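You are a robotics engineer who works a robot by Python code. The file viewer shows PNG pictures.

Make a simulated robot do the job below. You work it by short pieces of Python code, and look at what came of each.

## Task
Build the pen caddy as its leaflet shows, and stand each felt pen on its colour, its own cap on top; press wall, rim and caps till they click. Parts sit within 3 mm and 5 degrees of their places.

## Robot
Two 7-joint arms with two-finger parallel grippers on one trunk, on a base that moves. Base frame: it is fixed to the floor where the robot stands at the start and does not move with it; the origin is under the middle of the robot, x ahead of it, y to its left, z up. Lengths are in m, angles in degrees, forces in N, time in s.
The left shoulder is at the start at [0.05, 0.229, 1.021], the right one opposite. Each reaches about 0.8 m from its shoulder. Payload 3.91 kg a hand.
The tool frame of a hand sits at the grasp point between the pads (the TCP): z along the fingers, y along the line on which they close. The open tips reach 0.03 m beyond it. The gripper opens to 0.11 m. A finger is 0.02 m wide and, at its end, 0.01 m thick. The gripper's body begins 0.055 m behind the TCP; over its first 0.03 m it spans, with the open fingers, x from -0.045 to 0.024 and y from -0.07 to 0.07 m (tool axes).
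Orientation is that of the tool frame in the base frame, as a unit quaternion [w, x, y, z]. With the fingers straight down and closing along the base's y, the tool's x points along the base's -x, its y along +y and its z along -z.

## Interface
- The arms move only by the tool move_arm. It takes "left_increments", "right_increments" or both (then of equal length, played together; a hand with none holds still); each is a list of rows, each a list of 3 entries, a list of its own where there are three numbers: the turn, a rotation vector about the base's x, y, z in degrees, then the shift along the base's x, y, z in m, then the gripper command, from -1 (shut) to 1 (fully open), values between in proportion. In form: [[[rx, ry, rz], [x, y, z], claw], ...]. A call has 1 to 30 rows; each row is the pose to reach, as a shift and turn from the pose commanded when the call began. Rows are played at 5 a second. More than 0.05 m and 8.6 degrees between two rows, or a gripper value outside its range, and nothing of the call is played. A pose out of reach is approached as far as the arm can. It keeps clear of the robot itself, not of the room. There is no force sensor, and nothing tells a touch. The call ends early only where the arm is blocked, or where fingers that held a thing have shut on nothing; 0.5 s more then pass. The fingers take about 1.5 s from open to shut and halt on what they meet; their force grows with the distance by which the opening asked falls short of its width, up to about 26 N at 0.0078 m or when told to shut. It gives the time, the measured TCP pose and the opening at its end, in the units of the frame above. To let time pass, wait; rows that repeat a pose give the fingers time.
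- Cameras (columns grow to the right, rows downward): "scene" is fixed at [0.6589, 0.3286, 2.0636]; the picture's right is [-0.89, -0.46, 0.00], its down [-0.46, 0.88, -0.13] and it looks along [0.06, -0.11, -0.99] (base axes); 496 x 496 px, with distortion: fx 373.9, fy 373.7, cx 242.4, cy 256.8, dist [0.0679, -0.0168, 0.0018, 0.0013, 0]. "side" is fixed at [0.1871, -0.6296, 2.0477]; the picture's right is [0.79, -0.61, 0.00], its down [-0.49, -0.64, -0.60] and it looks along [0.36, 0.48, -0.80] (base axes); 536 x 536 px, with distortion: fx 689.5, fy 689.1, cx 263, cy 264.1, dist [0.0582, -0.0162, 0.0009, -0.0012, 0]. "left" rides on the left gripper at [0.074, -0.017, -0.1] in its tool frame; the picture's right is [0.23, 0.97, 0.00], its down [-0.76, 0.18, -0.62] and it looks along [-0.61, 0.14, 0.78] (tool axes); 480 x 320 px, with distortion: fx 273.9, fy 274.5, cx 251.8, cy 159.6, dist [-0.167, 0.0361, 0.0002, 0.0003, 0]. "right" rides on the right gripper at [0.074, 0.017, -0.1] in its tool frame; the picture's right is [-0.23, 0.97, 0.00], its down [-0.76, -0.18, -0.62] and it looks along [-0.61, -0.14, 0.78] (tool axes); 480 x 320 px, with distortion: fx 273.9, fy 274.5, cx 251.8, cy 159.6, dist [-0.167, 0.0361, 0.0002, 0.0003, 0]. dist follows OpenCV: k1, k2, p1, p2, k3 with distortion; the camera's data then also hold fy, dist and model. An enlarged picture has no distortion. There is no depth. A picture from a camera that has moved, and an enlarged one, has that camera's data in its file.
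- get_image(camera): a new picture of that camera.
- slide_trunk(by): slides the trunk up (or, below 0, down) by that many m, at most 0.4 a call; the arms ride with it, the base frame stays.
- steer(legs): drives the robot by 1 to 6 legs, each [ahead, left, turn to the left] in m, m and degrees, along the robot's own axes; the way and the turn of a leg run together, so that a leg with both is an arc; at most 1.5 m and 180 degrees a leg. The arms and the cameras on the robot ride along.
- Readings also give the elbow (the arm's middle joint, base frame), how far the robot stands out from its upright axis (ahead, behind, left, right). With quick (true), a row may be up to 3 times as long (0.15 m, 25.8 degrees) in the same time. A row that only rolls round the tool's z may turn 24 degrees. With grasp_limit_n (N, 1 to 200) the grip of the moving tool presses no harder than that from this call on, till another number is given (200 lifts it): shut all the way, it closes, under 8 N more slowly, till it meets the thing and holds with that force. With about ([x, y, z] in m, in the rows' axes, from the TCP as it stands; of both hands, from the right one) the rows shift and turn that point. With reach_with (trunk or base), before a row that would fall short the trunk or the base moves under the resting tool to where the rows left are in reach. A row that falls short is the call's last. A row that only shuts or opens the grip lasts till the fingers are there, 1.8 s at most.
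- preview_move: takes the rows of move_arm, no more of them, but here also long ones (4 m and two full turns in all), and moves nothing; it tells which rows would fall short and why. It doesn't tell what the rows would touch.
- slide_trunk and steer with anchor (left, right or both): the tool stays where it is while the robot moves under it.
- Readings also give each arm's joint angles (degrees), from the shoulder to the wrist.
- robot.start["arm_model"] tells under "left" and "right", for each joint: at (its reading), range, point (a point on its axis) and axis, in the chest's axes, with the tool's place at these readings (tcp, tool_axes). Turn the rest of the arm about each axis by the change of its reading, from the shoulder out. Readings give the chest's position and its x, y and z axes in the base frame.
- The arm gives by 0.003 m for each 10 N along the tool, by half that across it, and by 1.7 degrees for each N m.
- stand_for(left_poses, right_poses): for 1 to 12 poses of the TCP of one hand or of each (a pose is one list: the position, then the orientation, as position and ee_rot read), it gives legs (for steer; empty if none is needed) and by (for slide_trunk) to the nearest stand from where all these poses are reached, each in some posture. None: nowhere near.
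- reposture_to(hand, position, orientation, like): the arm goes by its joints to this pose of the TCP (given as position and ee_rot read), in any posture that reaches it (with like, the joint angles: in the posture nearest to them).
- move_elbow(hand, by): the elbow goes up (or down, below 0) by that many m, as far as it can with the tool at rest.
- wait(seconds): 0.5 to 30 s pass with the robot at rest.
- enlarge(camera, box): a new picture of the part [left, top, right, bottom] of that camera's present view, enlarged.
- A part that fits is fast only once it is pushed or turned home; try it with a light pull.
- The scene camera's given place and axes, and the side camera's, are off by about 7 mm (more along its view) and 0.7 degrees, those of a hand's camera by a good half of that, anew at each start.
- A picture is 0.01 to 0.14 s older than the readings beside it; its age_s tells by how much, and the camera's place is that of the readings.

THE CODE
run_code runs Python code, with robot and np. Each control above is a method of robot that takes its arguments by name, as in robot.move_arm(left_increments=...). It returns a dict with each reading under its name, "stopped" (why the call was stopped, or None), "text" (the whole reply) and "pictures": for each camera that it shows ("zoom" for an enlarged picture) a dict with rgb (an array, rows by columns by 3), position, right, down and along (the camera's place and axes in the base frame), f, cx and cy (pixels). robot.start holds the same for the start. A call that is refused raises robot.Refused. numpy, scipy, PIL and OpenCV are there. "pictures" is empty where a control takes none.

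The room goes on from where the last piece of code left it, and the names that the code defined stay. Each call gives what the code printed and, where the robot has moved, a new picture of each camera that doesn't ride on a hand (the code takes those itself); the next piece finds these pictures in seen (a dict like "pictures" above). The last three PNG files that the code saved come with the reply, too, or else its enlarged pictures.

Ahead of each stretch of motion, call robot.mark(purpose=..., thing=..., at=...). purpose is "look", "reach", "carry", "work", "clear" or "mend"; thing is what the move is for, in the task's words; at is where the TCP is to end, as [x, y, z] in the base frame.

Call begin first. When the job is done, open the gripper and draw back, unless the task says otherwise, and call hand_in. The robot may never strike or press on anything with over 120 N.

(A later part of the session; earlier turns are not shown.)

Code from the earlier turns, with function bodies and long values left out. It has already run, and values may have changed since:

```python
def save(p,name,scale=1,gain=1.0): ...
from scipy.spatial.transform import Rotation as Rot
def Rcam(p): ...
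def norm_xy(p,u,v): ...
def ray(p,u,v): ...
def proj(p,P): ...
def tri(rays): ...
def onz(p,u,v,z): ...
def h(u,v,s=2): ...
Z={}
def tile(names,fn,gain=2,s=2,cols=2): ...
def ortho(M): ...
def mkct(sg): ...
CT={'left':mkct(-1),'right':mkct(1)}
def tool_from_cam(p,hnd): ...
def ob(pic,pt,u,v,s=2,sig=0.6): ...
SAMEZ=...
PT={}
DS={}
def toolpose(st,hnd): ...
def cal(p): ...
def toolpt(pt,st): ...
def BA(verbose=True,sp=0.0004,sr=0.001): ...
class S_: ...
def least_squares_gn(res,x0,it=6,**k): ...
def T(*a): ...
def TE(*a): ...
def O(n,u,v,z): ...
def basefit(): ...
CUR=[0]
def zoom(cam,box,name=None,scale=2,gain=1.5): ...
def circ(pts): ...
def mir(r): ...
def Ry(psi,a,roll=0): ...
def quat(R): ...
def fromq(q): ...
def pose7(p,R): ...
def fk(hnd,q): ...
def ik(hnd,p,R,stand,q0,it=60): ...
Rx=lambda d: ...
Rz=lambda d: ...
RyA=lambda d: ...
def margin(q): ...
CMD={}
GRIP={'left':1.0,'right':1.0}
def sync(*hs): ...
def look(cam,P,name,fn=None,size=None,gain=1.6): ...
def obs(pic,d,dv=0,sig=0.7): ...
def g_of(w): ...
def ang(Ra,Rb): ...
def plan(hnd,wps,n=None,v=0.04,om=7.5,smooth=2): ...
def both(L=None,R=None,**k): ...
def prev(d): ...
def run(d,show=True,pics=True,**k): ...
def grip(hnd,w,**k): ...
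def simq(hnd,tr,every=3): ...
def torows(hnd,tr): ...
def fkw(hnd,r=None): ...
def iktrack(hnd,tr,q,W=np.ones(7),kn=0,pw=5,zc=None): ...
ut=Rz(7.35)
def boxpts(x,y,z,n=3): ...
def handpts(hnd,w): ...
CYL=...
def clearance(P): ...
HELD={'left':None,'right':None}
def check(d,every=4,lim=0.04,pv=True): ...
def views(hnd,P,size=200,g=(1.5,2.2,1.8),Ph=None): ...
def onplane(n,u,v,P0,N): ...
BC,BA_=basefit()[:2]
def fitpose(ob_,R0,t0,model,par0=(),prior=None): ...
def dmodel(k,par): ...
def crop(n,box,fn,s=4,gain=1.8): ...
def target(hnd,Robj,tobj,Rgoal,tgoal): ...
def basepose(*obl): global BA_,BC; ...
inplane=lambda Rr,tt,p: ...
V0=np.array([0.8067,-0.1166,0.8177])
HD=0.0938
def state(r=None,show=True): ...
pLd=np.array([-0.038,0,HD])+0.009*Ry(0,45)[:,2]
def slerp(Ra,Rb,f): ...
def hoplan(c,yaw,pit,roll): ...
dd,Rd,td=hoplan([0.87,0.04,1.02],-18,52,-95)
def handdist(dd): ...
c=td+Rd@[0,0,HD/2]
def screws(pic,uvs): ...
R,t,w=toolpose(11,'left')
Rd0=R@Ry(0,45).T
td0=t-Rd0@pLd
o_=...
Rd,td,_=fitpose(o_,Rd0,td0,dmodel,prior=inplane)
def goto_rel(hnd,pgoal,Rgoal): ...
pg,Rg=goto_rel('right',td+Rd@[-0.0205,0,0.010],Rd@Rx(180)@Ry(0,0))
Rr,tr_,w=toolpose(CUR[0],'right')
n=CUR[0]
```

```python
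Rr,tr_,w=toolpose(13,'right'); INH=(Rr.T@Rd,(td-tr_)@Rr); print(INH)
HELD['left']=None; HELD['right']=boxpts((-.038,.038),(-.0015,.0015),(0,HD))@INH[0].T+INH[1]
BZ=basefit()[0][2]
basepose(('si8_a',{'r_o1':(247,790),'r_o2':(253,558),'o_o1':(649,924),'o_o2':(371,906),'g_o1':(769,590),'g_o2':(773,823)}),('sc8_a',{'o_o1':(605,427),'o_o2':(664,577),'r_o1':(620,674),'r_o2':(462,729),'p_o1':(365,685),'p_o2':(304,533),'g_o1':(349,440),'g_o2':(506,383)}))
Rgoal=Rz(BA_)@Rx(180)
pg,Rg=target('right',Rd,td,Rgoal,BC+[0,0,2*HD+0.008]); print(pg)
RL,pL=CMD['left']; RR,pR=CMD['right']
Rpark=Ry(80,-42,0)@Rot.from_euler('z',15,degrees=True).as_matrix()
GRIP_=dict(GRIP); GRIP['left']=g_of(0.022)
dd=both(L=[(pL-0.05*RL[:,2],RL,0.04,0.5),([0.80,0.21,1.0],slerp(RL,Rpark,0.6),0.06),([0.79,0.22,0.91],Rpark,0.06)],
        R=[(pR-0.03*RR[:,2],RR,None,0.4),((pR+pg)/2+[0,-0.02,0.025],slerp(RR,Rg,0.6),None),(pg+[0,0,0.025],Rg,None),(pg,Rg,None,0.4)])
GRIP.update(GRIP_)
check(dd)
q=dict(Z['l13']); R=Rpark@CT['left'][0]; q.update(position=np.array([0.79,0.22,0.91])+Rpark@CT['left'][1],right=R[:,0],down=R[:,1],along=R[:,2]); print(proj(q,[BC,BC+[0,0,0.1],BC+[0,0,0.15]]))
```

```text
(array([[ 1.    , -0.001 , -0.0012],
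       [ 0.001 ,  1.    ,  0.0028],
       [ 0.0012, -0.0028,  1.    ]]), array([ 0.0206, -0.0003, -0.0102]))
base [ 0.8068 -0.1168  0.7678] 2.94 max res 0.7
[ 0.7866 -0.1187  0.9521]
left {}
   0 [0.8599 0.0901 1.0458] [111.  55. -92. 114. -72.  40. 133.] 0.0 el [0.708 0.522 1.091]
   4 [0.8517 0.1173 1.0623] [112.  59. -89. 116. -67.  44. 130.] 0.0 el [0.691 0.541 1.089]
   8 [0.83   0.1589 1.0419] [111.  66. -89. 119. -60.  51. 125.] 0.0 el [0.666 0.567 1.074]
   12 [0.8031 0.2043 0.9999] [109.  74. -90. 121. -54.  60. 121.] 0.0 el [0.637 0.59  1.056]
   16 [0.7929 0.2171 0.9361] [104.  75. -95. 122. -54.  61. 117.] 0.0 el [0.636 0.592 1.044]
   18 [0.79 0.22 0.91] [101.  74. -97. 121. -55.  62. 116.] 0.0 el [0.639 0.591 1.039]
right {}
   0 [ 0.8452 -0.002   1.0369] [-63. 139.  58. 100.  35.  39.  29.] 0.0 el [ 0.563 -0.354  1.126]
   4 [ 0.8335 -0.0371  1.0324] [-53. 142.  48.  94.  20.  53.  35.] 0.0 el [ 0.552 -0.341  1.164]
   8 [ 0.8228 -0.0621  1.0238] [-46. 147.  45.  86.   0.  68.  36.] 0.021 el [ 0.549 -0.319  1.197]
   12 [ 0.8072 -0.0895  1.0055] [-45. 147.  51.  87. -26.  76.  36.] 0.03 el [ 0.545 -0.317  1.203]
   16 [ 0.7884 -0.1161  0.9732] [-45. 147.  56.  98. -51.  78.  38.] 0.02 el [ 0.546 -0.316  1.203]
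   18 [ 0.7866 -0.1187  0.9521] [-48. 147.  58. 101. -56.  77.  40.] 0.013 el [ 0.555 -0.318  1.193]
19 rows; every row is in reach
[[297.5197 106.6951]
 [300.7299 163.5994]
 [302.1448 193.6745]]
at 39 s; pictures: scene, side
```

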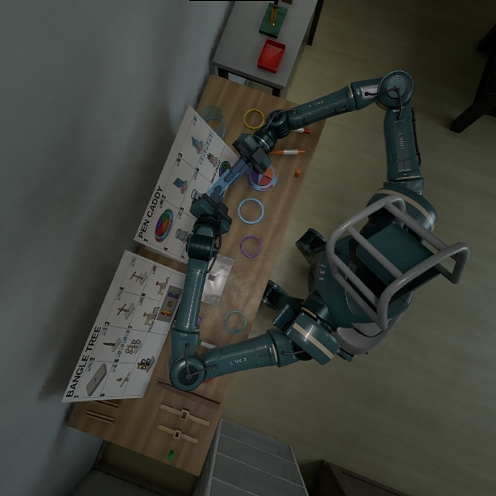

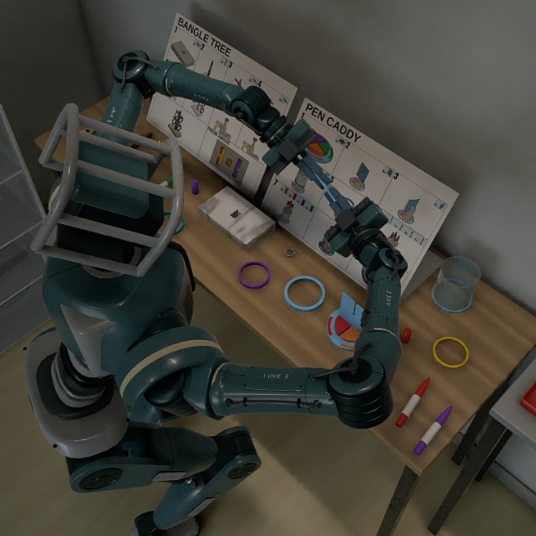

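```python
def camat(hnd,p,Rt):
    q=dict(Z[hnd[0]+'1']); R=Rt@CT[hnd][0]; q.update(position=np.array(p)+Rt@CT[hnd][1],right=R[:,0],down=R[:,1],along=R[:,2]); return q
best=min(range(-20,40,2),key=lambda a:abs(proj(camat('left',[0.79,0.22,0.91],Ry(80,-44,a)),BC+[0,0,0.05])[0,0]-255)); Rpark=Ry(80,-44,best); print(best)
robot.mark(purpose='clear',thing='second divider',at=[0.79,0.22,0.91])
grip('left',0.024,pics=False)
dd=both(L=[(pL-0.05*RL[:,2],RL,0.045,0.7),([0.80,0.21,1.0],slerp(RL,Rpark,0.6),0.07),([0.79,0.22,0.91],Rpark,0.07)],
        R=[(pR-0.035*RR[:,2],RR,None,0.3),((pR+pg)/2+[0,-0.02,0.025],slerp(RR,Rg,0.6),None),(pg+[0,0,0.025],Rg,None),(pg,Rg,None,0.4)])
robot.mark(purpose='carry',thing='second divider',at=[float(v) for v in pg-[0,0,HD+0.008]])
run(dd); n=CUR[0]
top=BC+[0,0,HD]
look('right',top,f'r{n}_a',size=200); look('left',top,f'l{n}_a',size=150); tile([f'r{n}_a',f'l{n}_a'],'a.png',gain=1.6)
look('scene',top,f'sc{n}_a','b.png',gain=2.0); look('side',top,f'si{n}_a','c.png',gain=1.8);
```

```text
-8
14 left [0.7891 0.2196 0.9102] w 0.0684 q [102.  75. -98. 121. -53.  60. 137.] el [0.6356, 0.5938, 1.0352]
    vs cmd mm: fk [-1.1 -0.4  0.3] cam [ 0.1 -0.5  0.1] read [-1.5 -0.3  0.1] deg [0.01 0.23 0.12]
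14 right [ 0.7863 -0.1189  0.9526] w 0.0015 q [-53. 146.  64. 101. -60.  82.  42.] el [0.5661, -0.3197, 1.1764]
    vs cmd mm: fk [-0.4 -0.4  1. ] cam [-0.4  0.5 -0.6] read [ 0.3  0.  -0. ] deg [ 0.25 -0.02  0.18]
stopped None chest [0.382, 0.1113, 1.0217] [-0.241, 0.262]
at 44 s; pictures: scene, side, a.png, b.png, c.png
```

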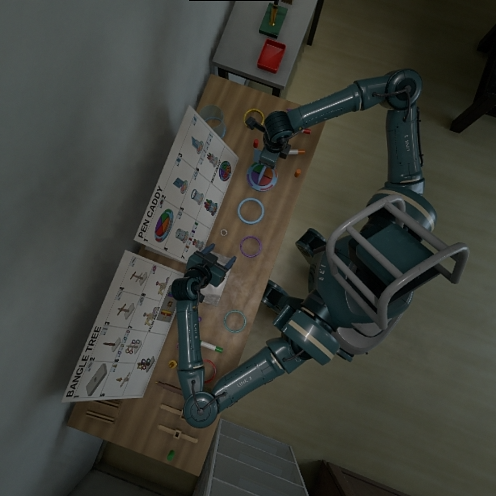

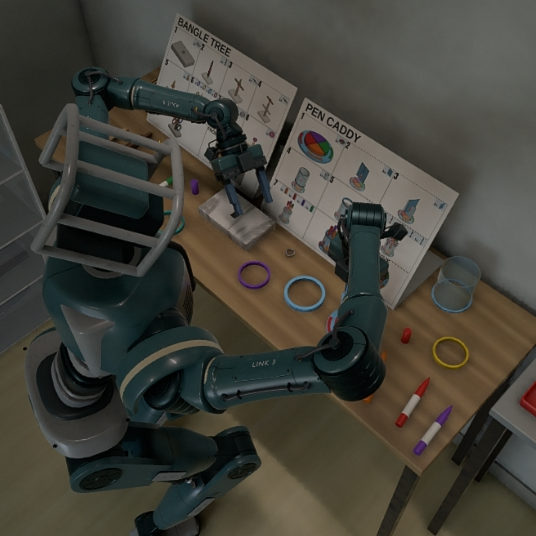

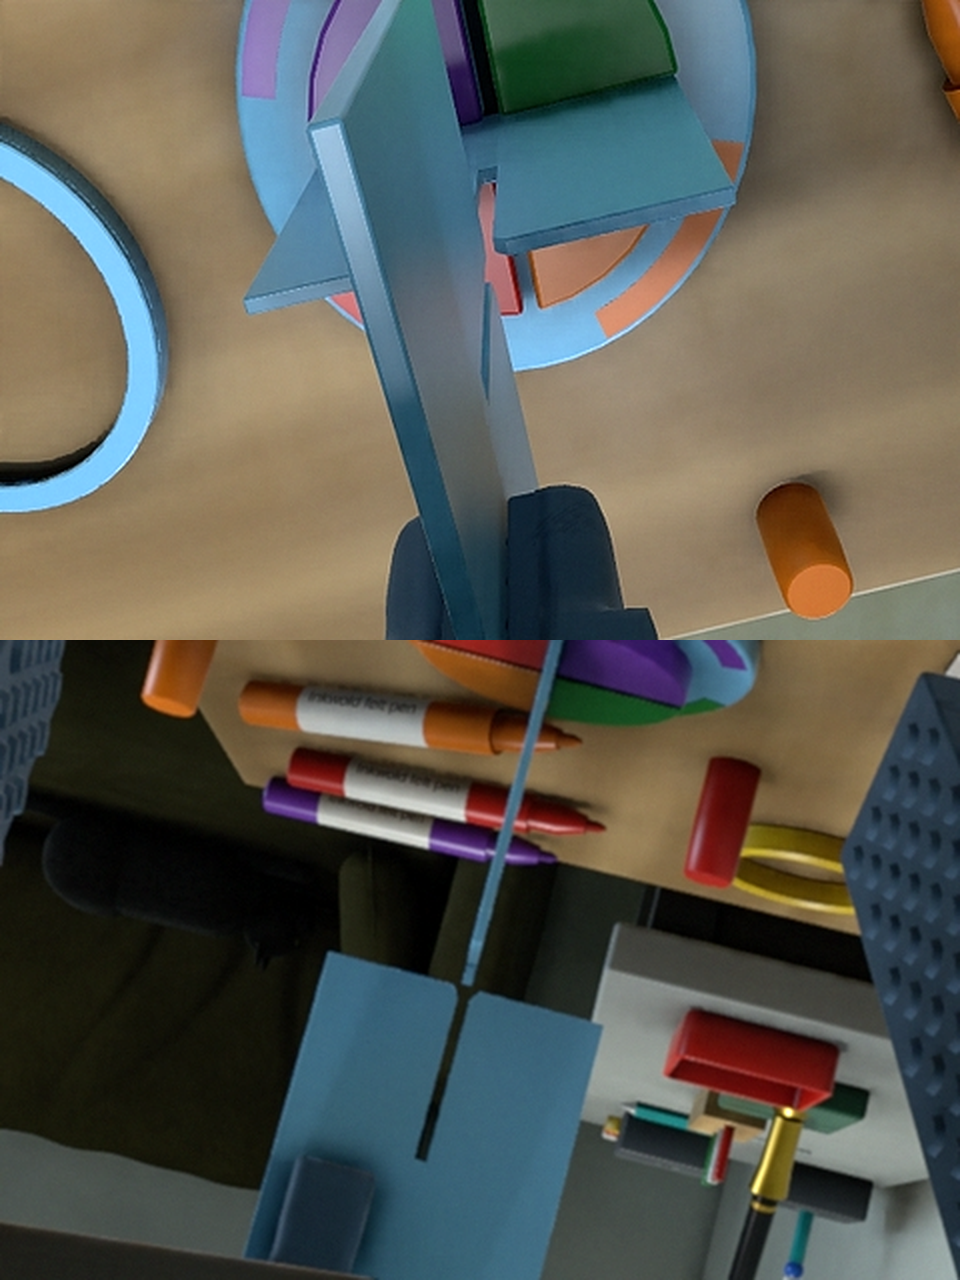

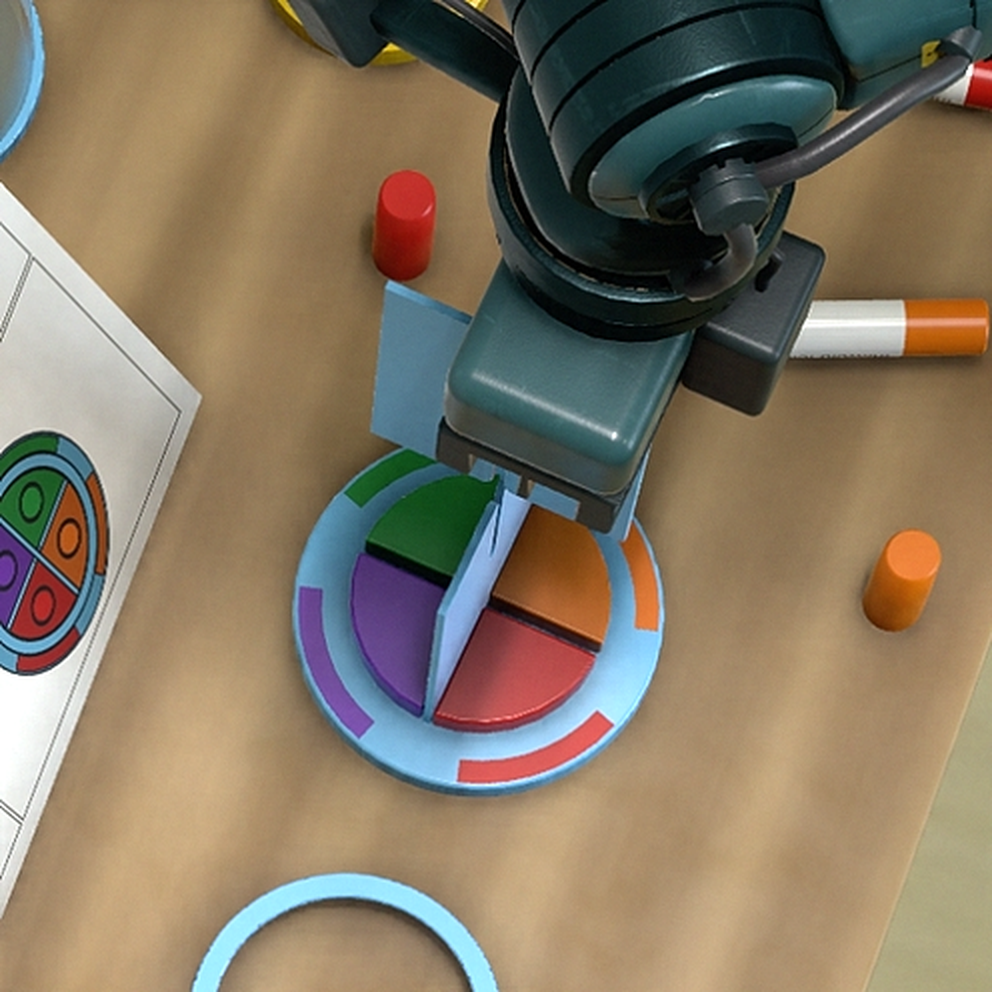

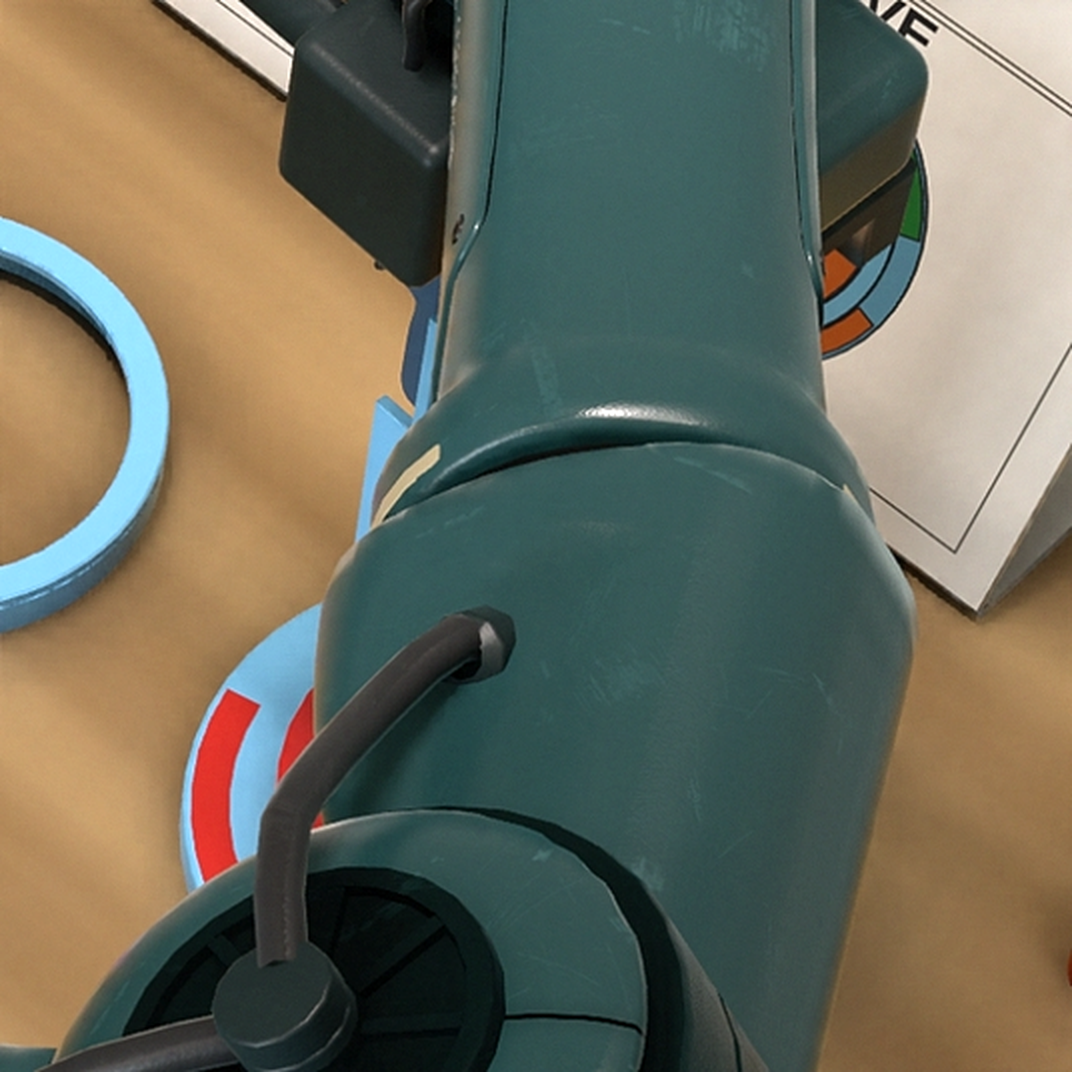

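```python
obs('si8_a',{'d1_far':(717,545),'d1_near':(406,267)}); obs('sc8_a',{'d1_far':(559,320),'d1_near':(448,559)})
obs('r14_a',{'d1_near':(246,306),'d1_far':(734,196),'orcap_top':(820,591),'p_o1':(242,96),'p_i1':(276,99),'o_o1':(742,142),'o_i1':(712,140),'o_o2':(608,339),'o_i2':(596,313)},sig=0.8)
obs('l14_a',{'or_tip':(583,742),'red_tip':(607,828),'pur_tip':(559,860),'d1_far':(467,984)},640,sig=1)
SAMEZ.append(['d1_far','d1_near'])
SD=BA(sp=0.0006,sr=0.002); print(DS[(14,'left')],DS[(14,'right')],PT['d1_far'],PT['d1_near'],basefit()[:2])
R,t,w=toolpose(14,'right')
# divider frame here: u=+x, n=-y, w=down
o_=[('l14_a',(-1,-1,1),329,951-640),('l14_a',(1,-1,1),602,1025-640),('l14_a',(0,0,0.495),421,1160-640),('r14_a',(1,0,0),325,125),('sc14_a',(1,-1,1),371,431),('sc14_a',(1,0,0),387,284),('sc14_a',(-1,-1,1),625,541)]
Rd0=R@INH[0]; td0=t+R@INH[1]
Rd,td,_=fitpose(o_,Rd0,td0,dmodel,prior=inplane); print('vs expected',(td-td0)@Rd0,np.degrees(Rot.from_matrix(Rd0.T@Rd).as_rotvec()))
D1top=(PT['d1_far']+PT['d1_near'])/2; a=PT['d1_near']-PT['d1_far']; print('d1 angle',np.degrees(np.arctan2(-a[0],a[1])))
print('mouth rel d1',(td+Rd@[0,0,HD]-D1top)@Rz(BA_),'rot err',np.degrees(Rot.from_matrix(Rd@Rgoal.T).as_rotvec()),'d1 rel base',(D1top-BC)@Rz(BA_))
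```

```text
rms 0.5000868925890972
scene [ 0.0217  0.2093 -0.0983] [ 0.4586 -6.5425 18.5805]
side [-0.1143 -0.3052  0.4762] [-2.797  -1.2155 -5.1181]
left [ 0.2674 -0.5159  0.0981] [0.1141 1.033  4.9556]
right [-0.2305 -0.2633 -0.543 ] [-1.052   0.0701  4.0665]
{'fs': array([ 0.0055,  0.0162, -0.0489]), 'bf': array([ 0.0234,  0.046 , -0.0647]), 'bn': array([ 0.0233,  0.0253, -0.0647]), 'tip': array([0.0097, 0.0009, 0.0295])}
[ 0.0016 -0.0001  0.0009  0.0002  0.0001 -0.0003] [ 0.0012 -0.     -0.0014 -0.0001  0.0002 -0.0003] [ 0.8084 -0.1544  0.8618] [ 0.8046 -0.0789  0.8619] (array([ 0.8066, -0.1166,  0.768 ]), np.float64(2.8237211941328653))
res [ 0.   0.1  1.1 -0.  -0.5  0.5  0.1 -0.1  0.3  0.5  0.5 -0.3  0.2  0.7  0.3 -0.7  0.1] par [] sd deg [0.11 0.1  0.12] mm [0.07 0.11 0.17]
vs expected [-0.0005  0.0004 -0.0001] [ 0.0078  0.2278 -0.1235]
d1 angle 2.8109544463426945
mouth rel d1 [-0.     -0.0004  0.0069] rot err [ 0.4778 -0.1551  0.2893] d1 rel base [-0.0002  0.0002  0.094 ]
at 44 s; pictures: none, as the robot has not moved
```

```python
Rgoal=Rz(2.88)@Rx(180)
pg,Rg=target('right',Rd,td,Rgoal,D1top+[0.0001,-0.0001,HD+0.004]); print(pg-CMD['right'][1])
run(both(R=[(pg,Rg,None,0.1),(pg-[0,0,0.03],Rg,None,0.15)],smooth=0),show='right'); n=CUR[0]
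look('right',top,f'r{n}_a',size=200); look('left',top,f'l{n}_a',size=150); tile([f'r{n}_a',f'l{n}_a'],'a.png',gain=1.6)
```

```text
[ 0.0003  0.0011 -0.0029]
15 right [ 0.7873 -0.1177  0.9194] w 0.0015 q [-56. 147.  62. 102. -64.  78.  45.] el [0.5759, -0.3243, 1.1639]
    vs cmd mm: fk [ 0.4 -0.1  0.2] cam [ 1.  -0.  -0.9] read [0.1 0.  1.3] deg [0.06 0.05 0.01]
stopped None chest [0.382, 0.1113, 1.0223] [-0.241, 0.262]
at 46 s; pictures: scene, side, a.png
```

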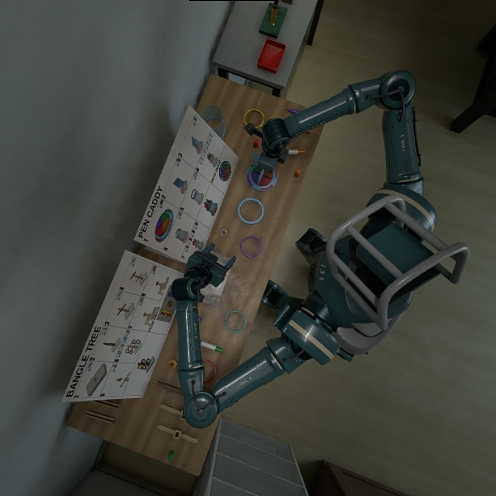

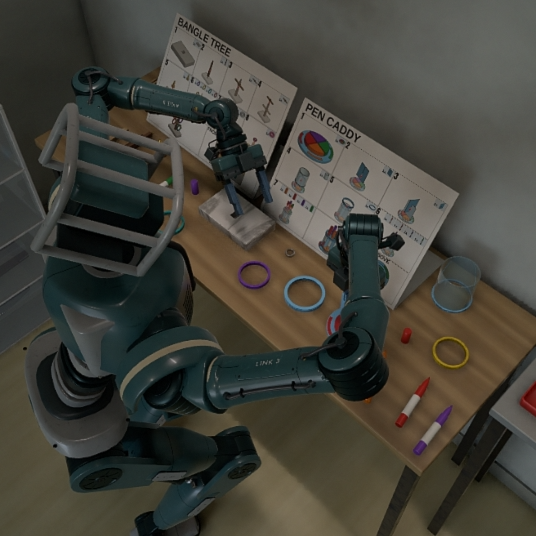

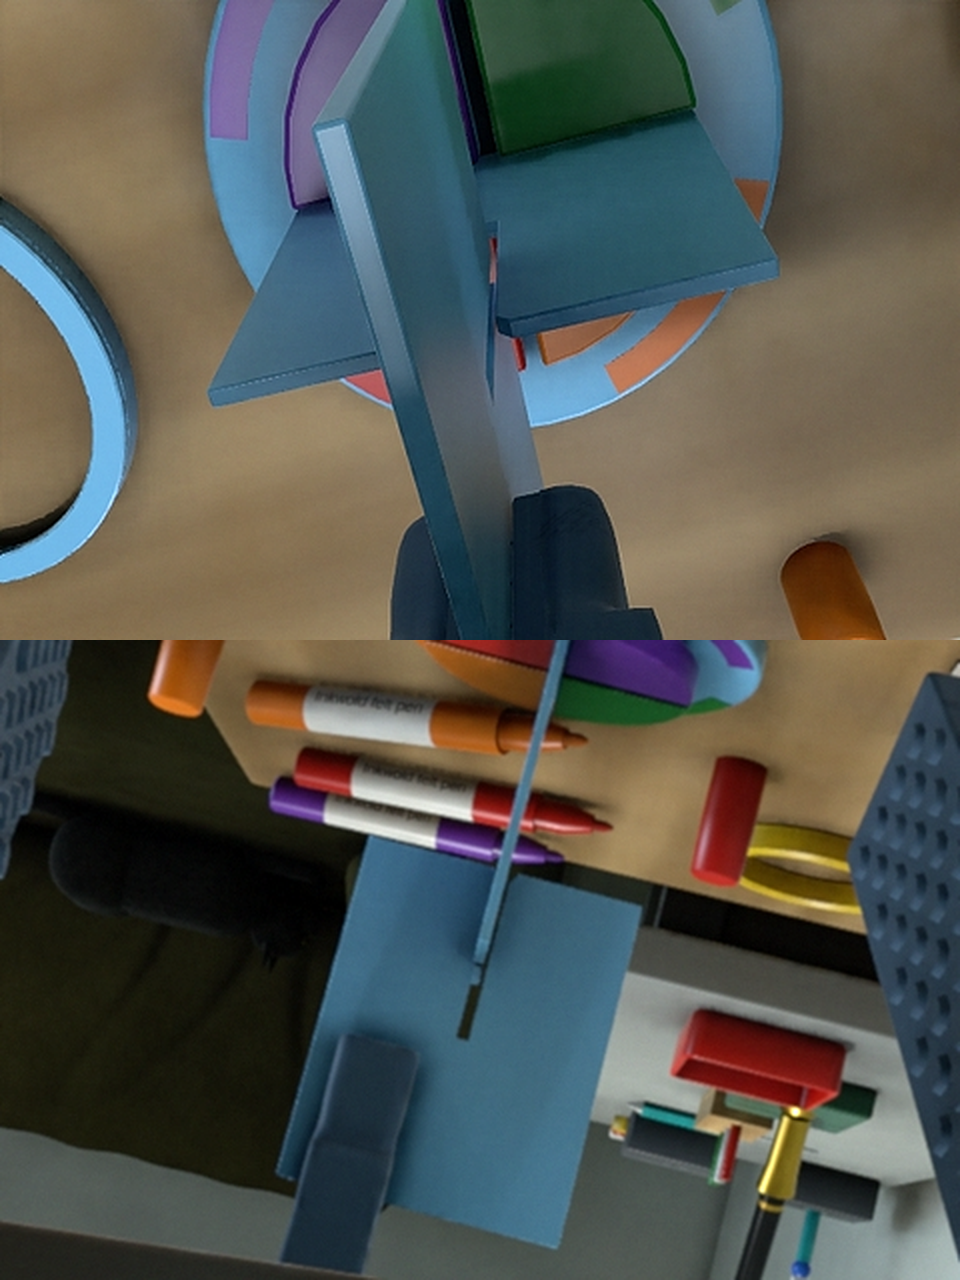

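```python
R,p=CMD['right']
prev(both(R=[(p+[-0.0006,0,-0.069],R,None,0.2)]))
run(both(R=[(p+[-0.0006,0,-0.01],R,None,0.2),(p+[-0.0006,0,-0.055],R,None,0.2)],smooth=0),show='right'); n=CUR[0]
look('right',BC+[0,0,0.03],f'r{n}_a',size=240); look('left',BC+[0,0,0.05],f'l{n}_a',size=150); tile([f'r{n}_a',f'l{n}_a'],'a.png',gain=1.6)
look('scene',V0,f'sc{n}_a','b.png',gain=2.0);
```

```text
10 rows; every row is in reach
16 right [ 0.7864 -0.1175  0.8644] w 0.0015 q [-61. 147.  59. 105. -69.  72.  47.] el [0.5897, -0.3223, 1.1393]
    vs cmd mm: fk [-0.3  0.3  0.5] cam [ 1.2  0.1 -0.4] read [ 0.2 -0.4 -0.1] deg [0.15 0.08 0.  ]
stopped None chest [0.382, 0.1112, 1.0221] [-0.241, 0.262]
at 48 s; pictures: scene, side, a.png, b.png
```

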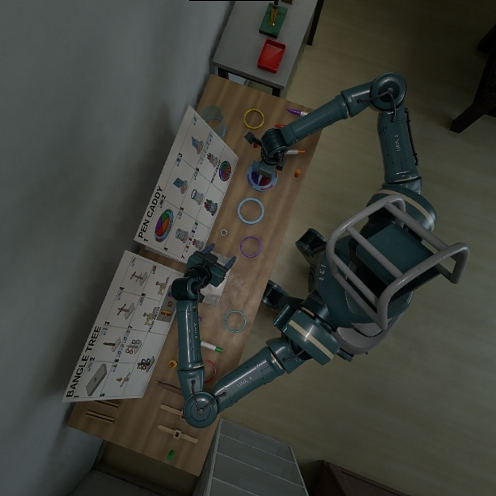

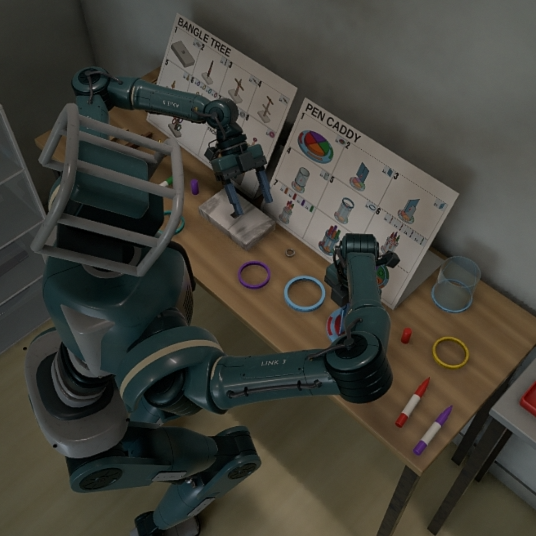

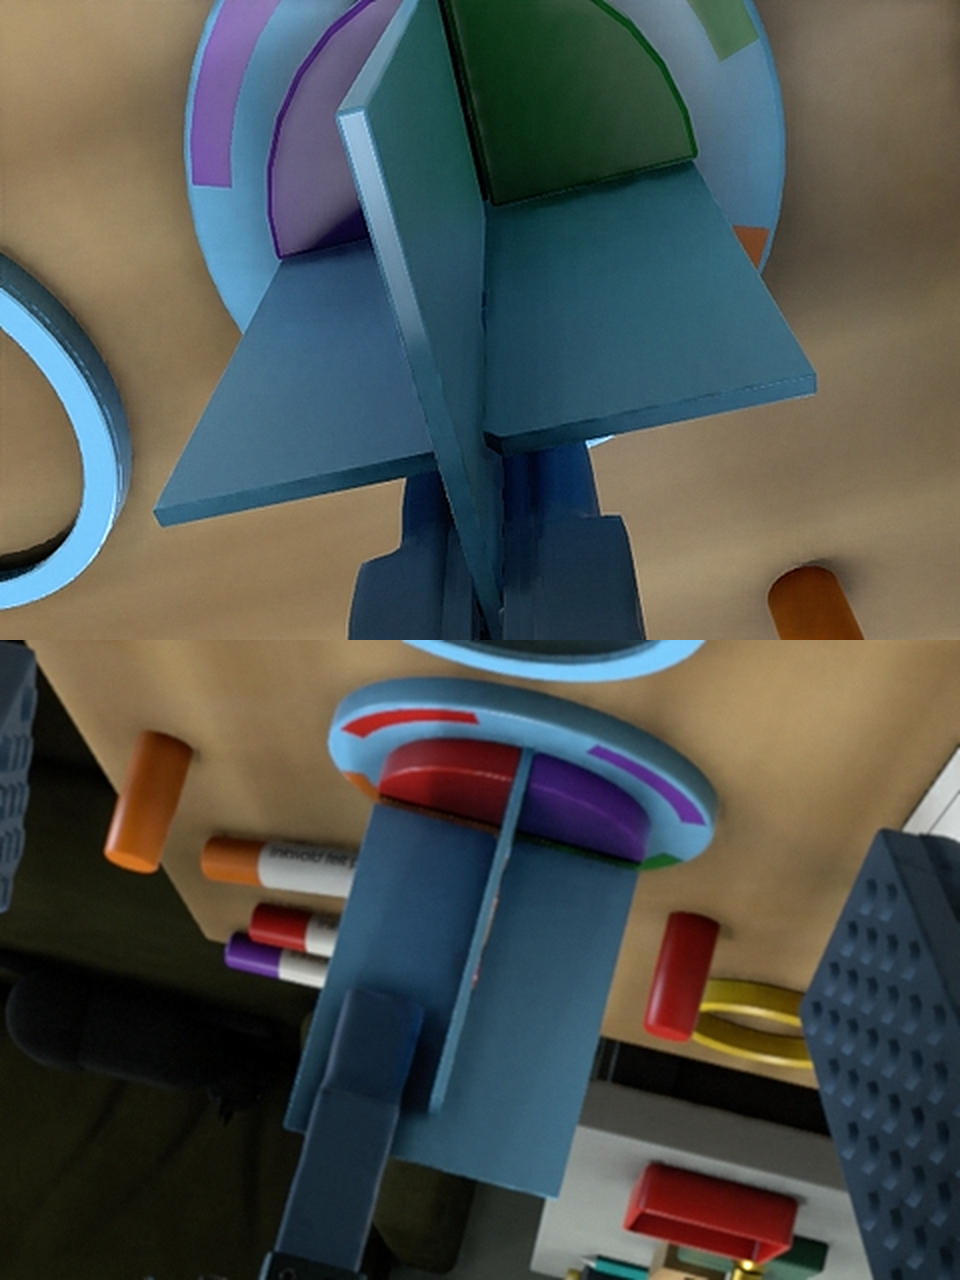

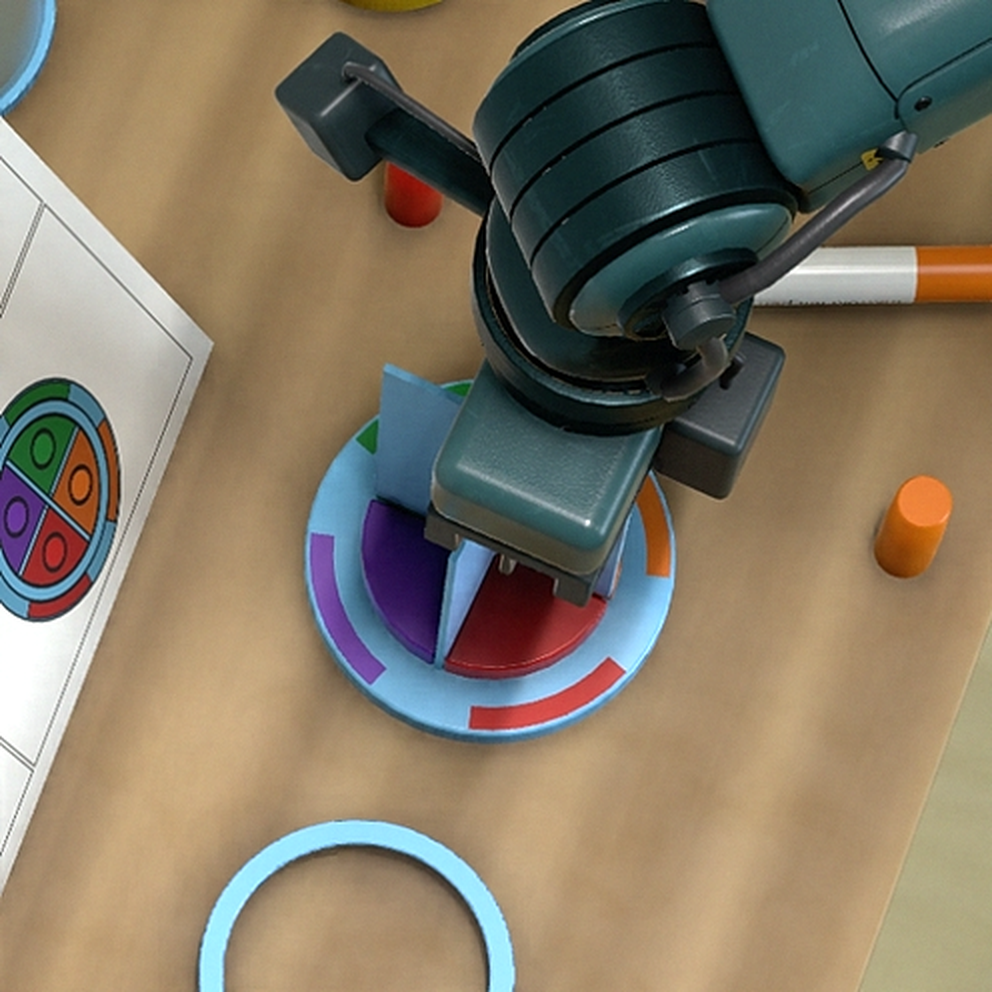

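```python
R,p=CMD['right']
run(both(R=[(p+[-0.0002,-0.0001,-0.013],R,None,0.12)],smooth=0),show='right'); n=CUR[0]
look('right',BC+[0,0,0.03],f'r{n}_a',size=240); look('left',BC+[0,0,0.05],f'l{n}_a',size=150); tile([f'r{n}_a',f'l{n}_a'],'a.png',gain=1.6)
look('side',[1.042,-0.191,0.81],f'si{n}_w','c.png',gain=1.6); look('scene',[1.042,-0.191,0.81],f'sc{n}_w','b.png',gain=2.0);
```

```text
17 right [ 0.7865 -0.1175  0.8514] w 0.0015 q [-63. 147.  59. 105. -71.  71.  48.] el [0.5891, -0.3245, 1.1301]
    vs cmd mm: fk [ 0.  -0.4  0.1] cam [ 0.9  1.1 -0.4] read [1.3 1.4 0.9] deg [ 0.07  0.07 -0.07]
stopped None chest [0.3831, 0.112, 1.0231] [-0.241, 0.262]
at 49 s; pictures: scene, side, a.png, c.png, b.png
```

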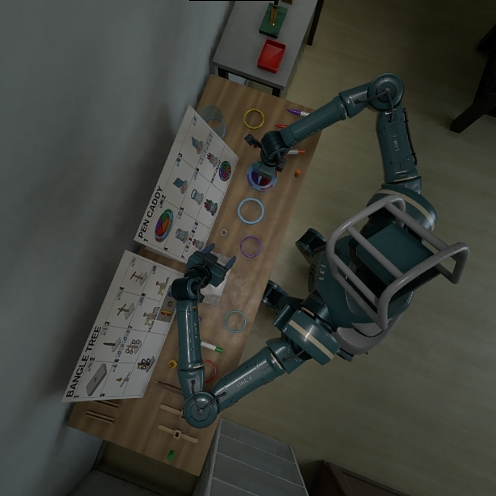

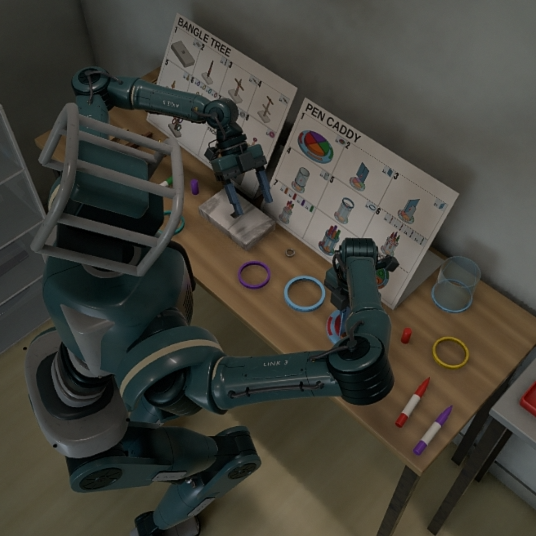

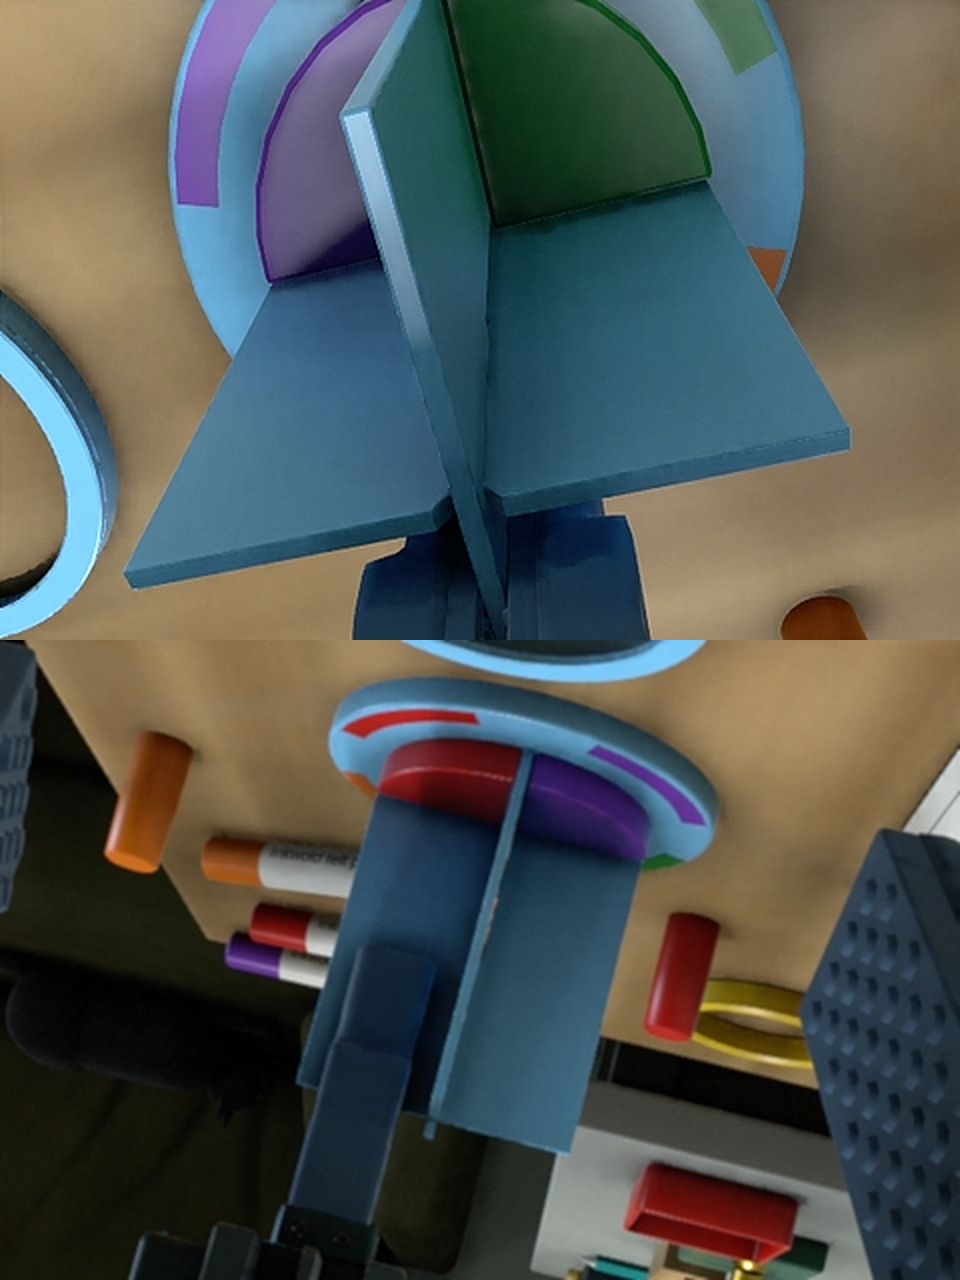

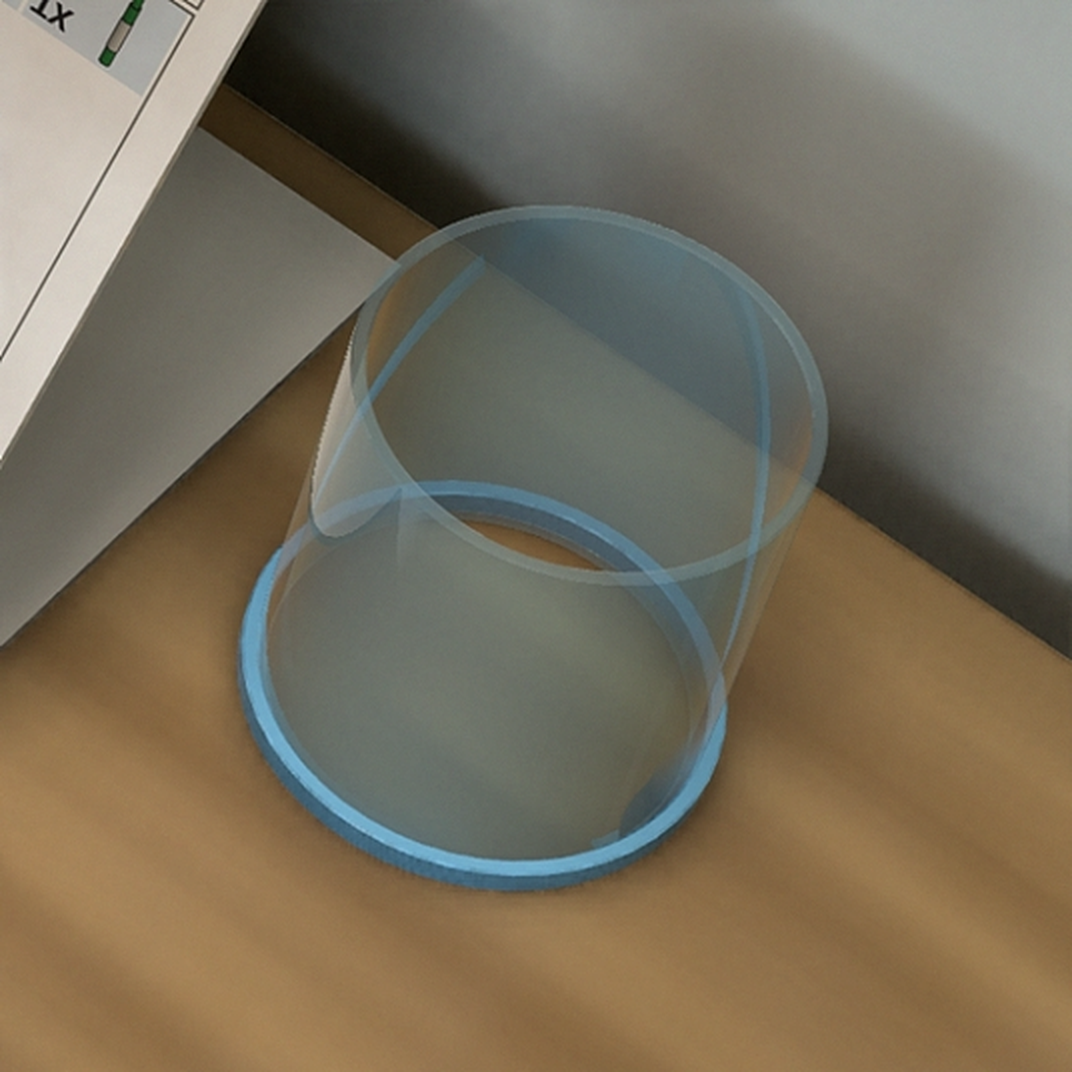

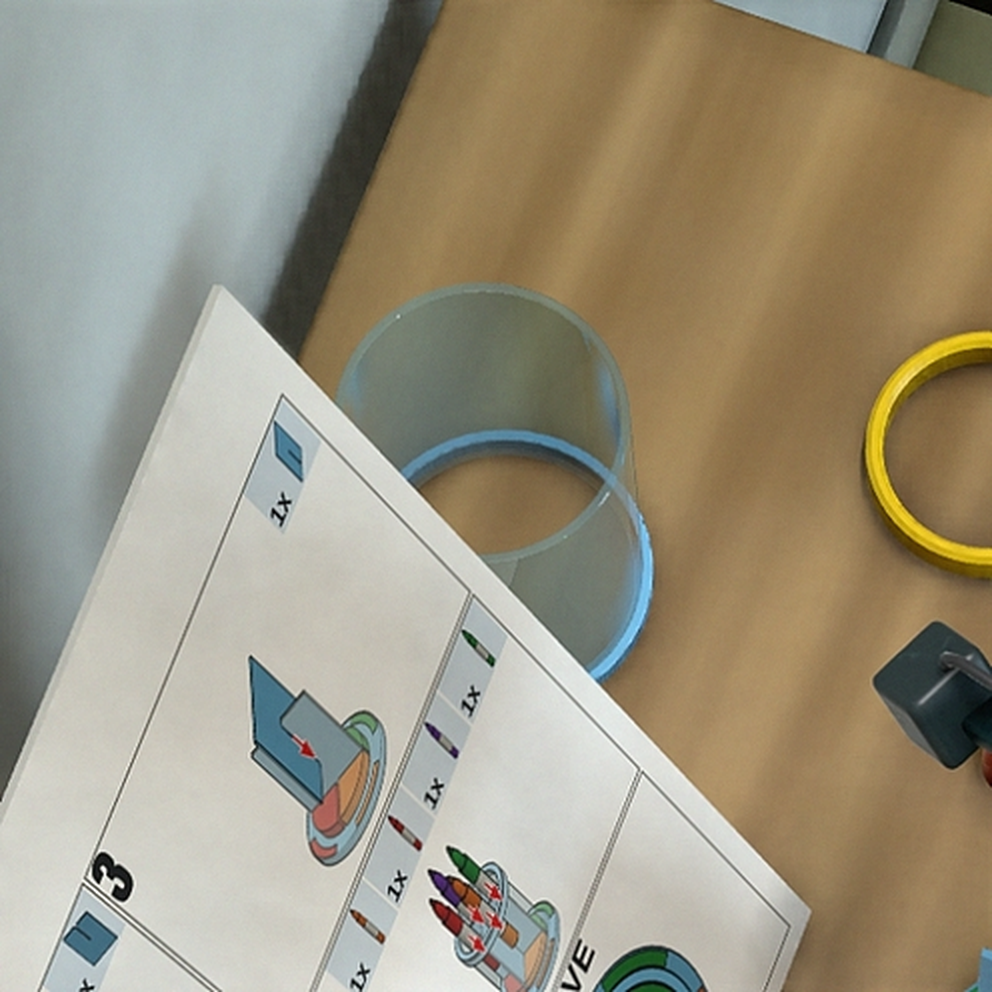

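```python
print('leaf side',O('si17_w',0,647,0.76),O('si17_w',400,262,0.76),PT['leafP_botright'],PT['leafP_topright'])
for z in (0.853,0.856):
  print(z,circ([O('si17_w',u,v,z) for u,v in[(351,360),(560,205),(828,425),(625,585)]]),circ([O('si17_w',u,v,z) for u,v in[(365,362),(560,217),(814,424),(625,573)]]),circ([O('sc17_w',u,v,z) for u,v in[(336,400),(480,283),(630,430),(495,561)]]))
print('foot',circ([O('si17_w',u,v,0.766) for u,v in[(243,650),(460,480),(510,875),(726,712)]]))
WC=np.array([1.0417,-0.1909,0.76])
for P in (O('si17_w',0,647,0.76),O('si17_w',400,262,0.76),PT['leafP_botright'],PT['leafP_topright']): print((P-WC)@ut)
HELD['right']=None; CYL.pop('wall'); CYL['caddy']=(BC[0],BC[1],0.04,0.862)
for psi,a in[(20,40),(30,40),(40,40),(30,30),(45,45)]:
    Rw=Ry(psi,a); pw=WC+[0,0,0.07]-0.012*Rw[:,2]
    print(psi,a,{k:round(float(v),4) for k,v in clearance(handpts('right',0.096)@Rw.T+pw).items() if v<0.05},ik('right',pw,Rw,(0.3823,0.1112,-12,1.0216),[-30,120,20,60,-50,40,0],100))
```

```text
leaf side [ 0.9782 -0.1282  0.76  ] [ 1.1036 -0.1113  0.76  ] [ 0.9108 -0.1381  0.7645] [ 1.0608 -0.1181  1.0245]
0.853 (array([ 1.0425, -0.1893]), 0.0418, 0.0001) (array([ 1.0425, -0.1894]), 0.0392, 0.0) (array([ 1.0418, -0.1909]), 0.0416, 0.0001)
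0.856 (array([ 1.0404, -0.1904]), 0.0417, 0.0001) (array([ 1.0403, -0.1905]), 0.0391, 0.0) (array([ 1.0408, -0.1896]), 0.0415, 0.0001)
foot (array([ 1.041 , -0.1902]), 0.0444, 0.0001)
[-0.0549  0.0703  0.    ]
[0.0715 0.071  0.    ]
[-0.1231  0.0691  0.0045]
[0.0283 0.0697 0.2645]
20 40 {'leaf0': 0.0045, 'table': 0.0498} (array([-66.    , 147.    ,  46.0035,  64.2527, -49.1377,  26.3179, -10.9126]), np.float64(0.13303347580655026), array([ 0.5958, -0.3286,  1.1178]))
30 40 {'leaf0': 0.0067, 'table': 0.0498, 'room': 0.0419} (array([-66.    , 147.    ,  44.4434,  59.3425, -28.7687,  30.9728, -37.7302]), np.float64(0.14461801267440016), array([ 0.5957, -0.3289,  1.1174]))
40 40 {'leaf0': 0.0093, 'table': 0.0498, 'room': 0.0345} (array([-66.    , 147.    ,  43.1353,  53.3893, -15.4463,  39.0262, -57.3409]), np.float64(0.16608855258081986), array([ 0.5956, -0.3292,  1.117 ]))
30 30 {'leaf0': 0.0061, 'table': 0.0494, 'room': 0.0348} (array([-66.    , 147.    ,  48.1313,  53.58  , -39.6669,  43.5041, -28.6687]), np.float64(0.1791457450741235), array([ 0.5959, -0.3282,  1.1184]))
45 45 {'leaf0': 0.0105, 'room': 0.0309} (array([-66.    , 147.    ,  40.4711,  51.7525,  -1.2774,  40.8592, -72.9574]), np.float64(0.1716786773181475), array([ 0.5954, -0.3297,  1.1163]))
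at 49 s; pictures: none, as the robot has not moved
```

```python
WC=np.array([1.041,-0.1902,0.76]); Rw=Ry(35,40); pw=WC+[0,0,0.07]-0.012*Rw[:,2]; prew=pw-0.085*Rw[:,2]
R,p=CMD['right']
dd=both(R=[(p+[0,0,0.07],R,0.03,0.6),([0.86,-0.24,0.94],Ry(20,25),0.08),(prew,Rw,0.096),(pw,Rw,None)])
prev(dd)
for like in ([110,35,-110,70,-70,50,-10],[70,40,-60,70,-80,50,-20]):
    print(ik('right',pw,Rw,(0.3823,0.1112,-12,1.0216),like,100))
import inspect
print([m for m in dir(robot) if not m.startswith('_')])
```

```text
14 rows; right hand would fall short: row 12, 13, 14 (row 12: joint 1, 2 at its end (1 is at the shoulder); short by 0.024 m and 2.0 degrees; another posture of the arm reaches the last pose; with reach_with the robot looks for a place from which the rows are in reach)
(array([ 82.5582,  26.6416, -80.9549,  49.8528, -79.6882,  54.1733, -30.5215]), np.float64(3.6188843062238402e-16), array([ 0.6361, -0.3009,  0.9876]))
(array([ 80.3035,  26.2195, -75.4227,  49.8523, -84.3901,  56.2829, -30.1629]), np.float64(5.102800490722269e-16), array([ 0.636 , -0.299 ,  0.9782]))
['Refused', 'start']
at 49 s; pictures: scene, side
```

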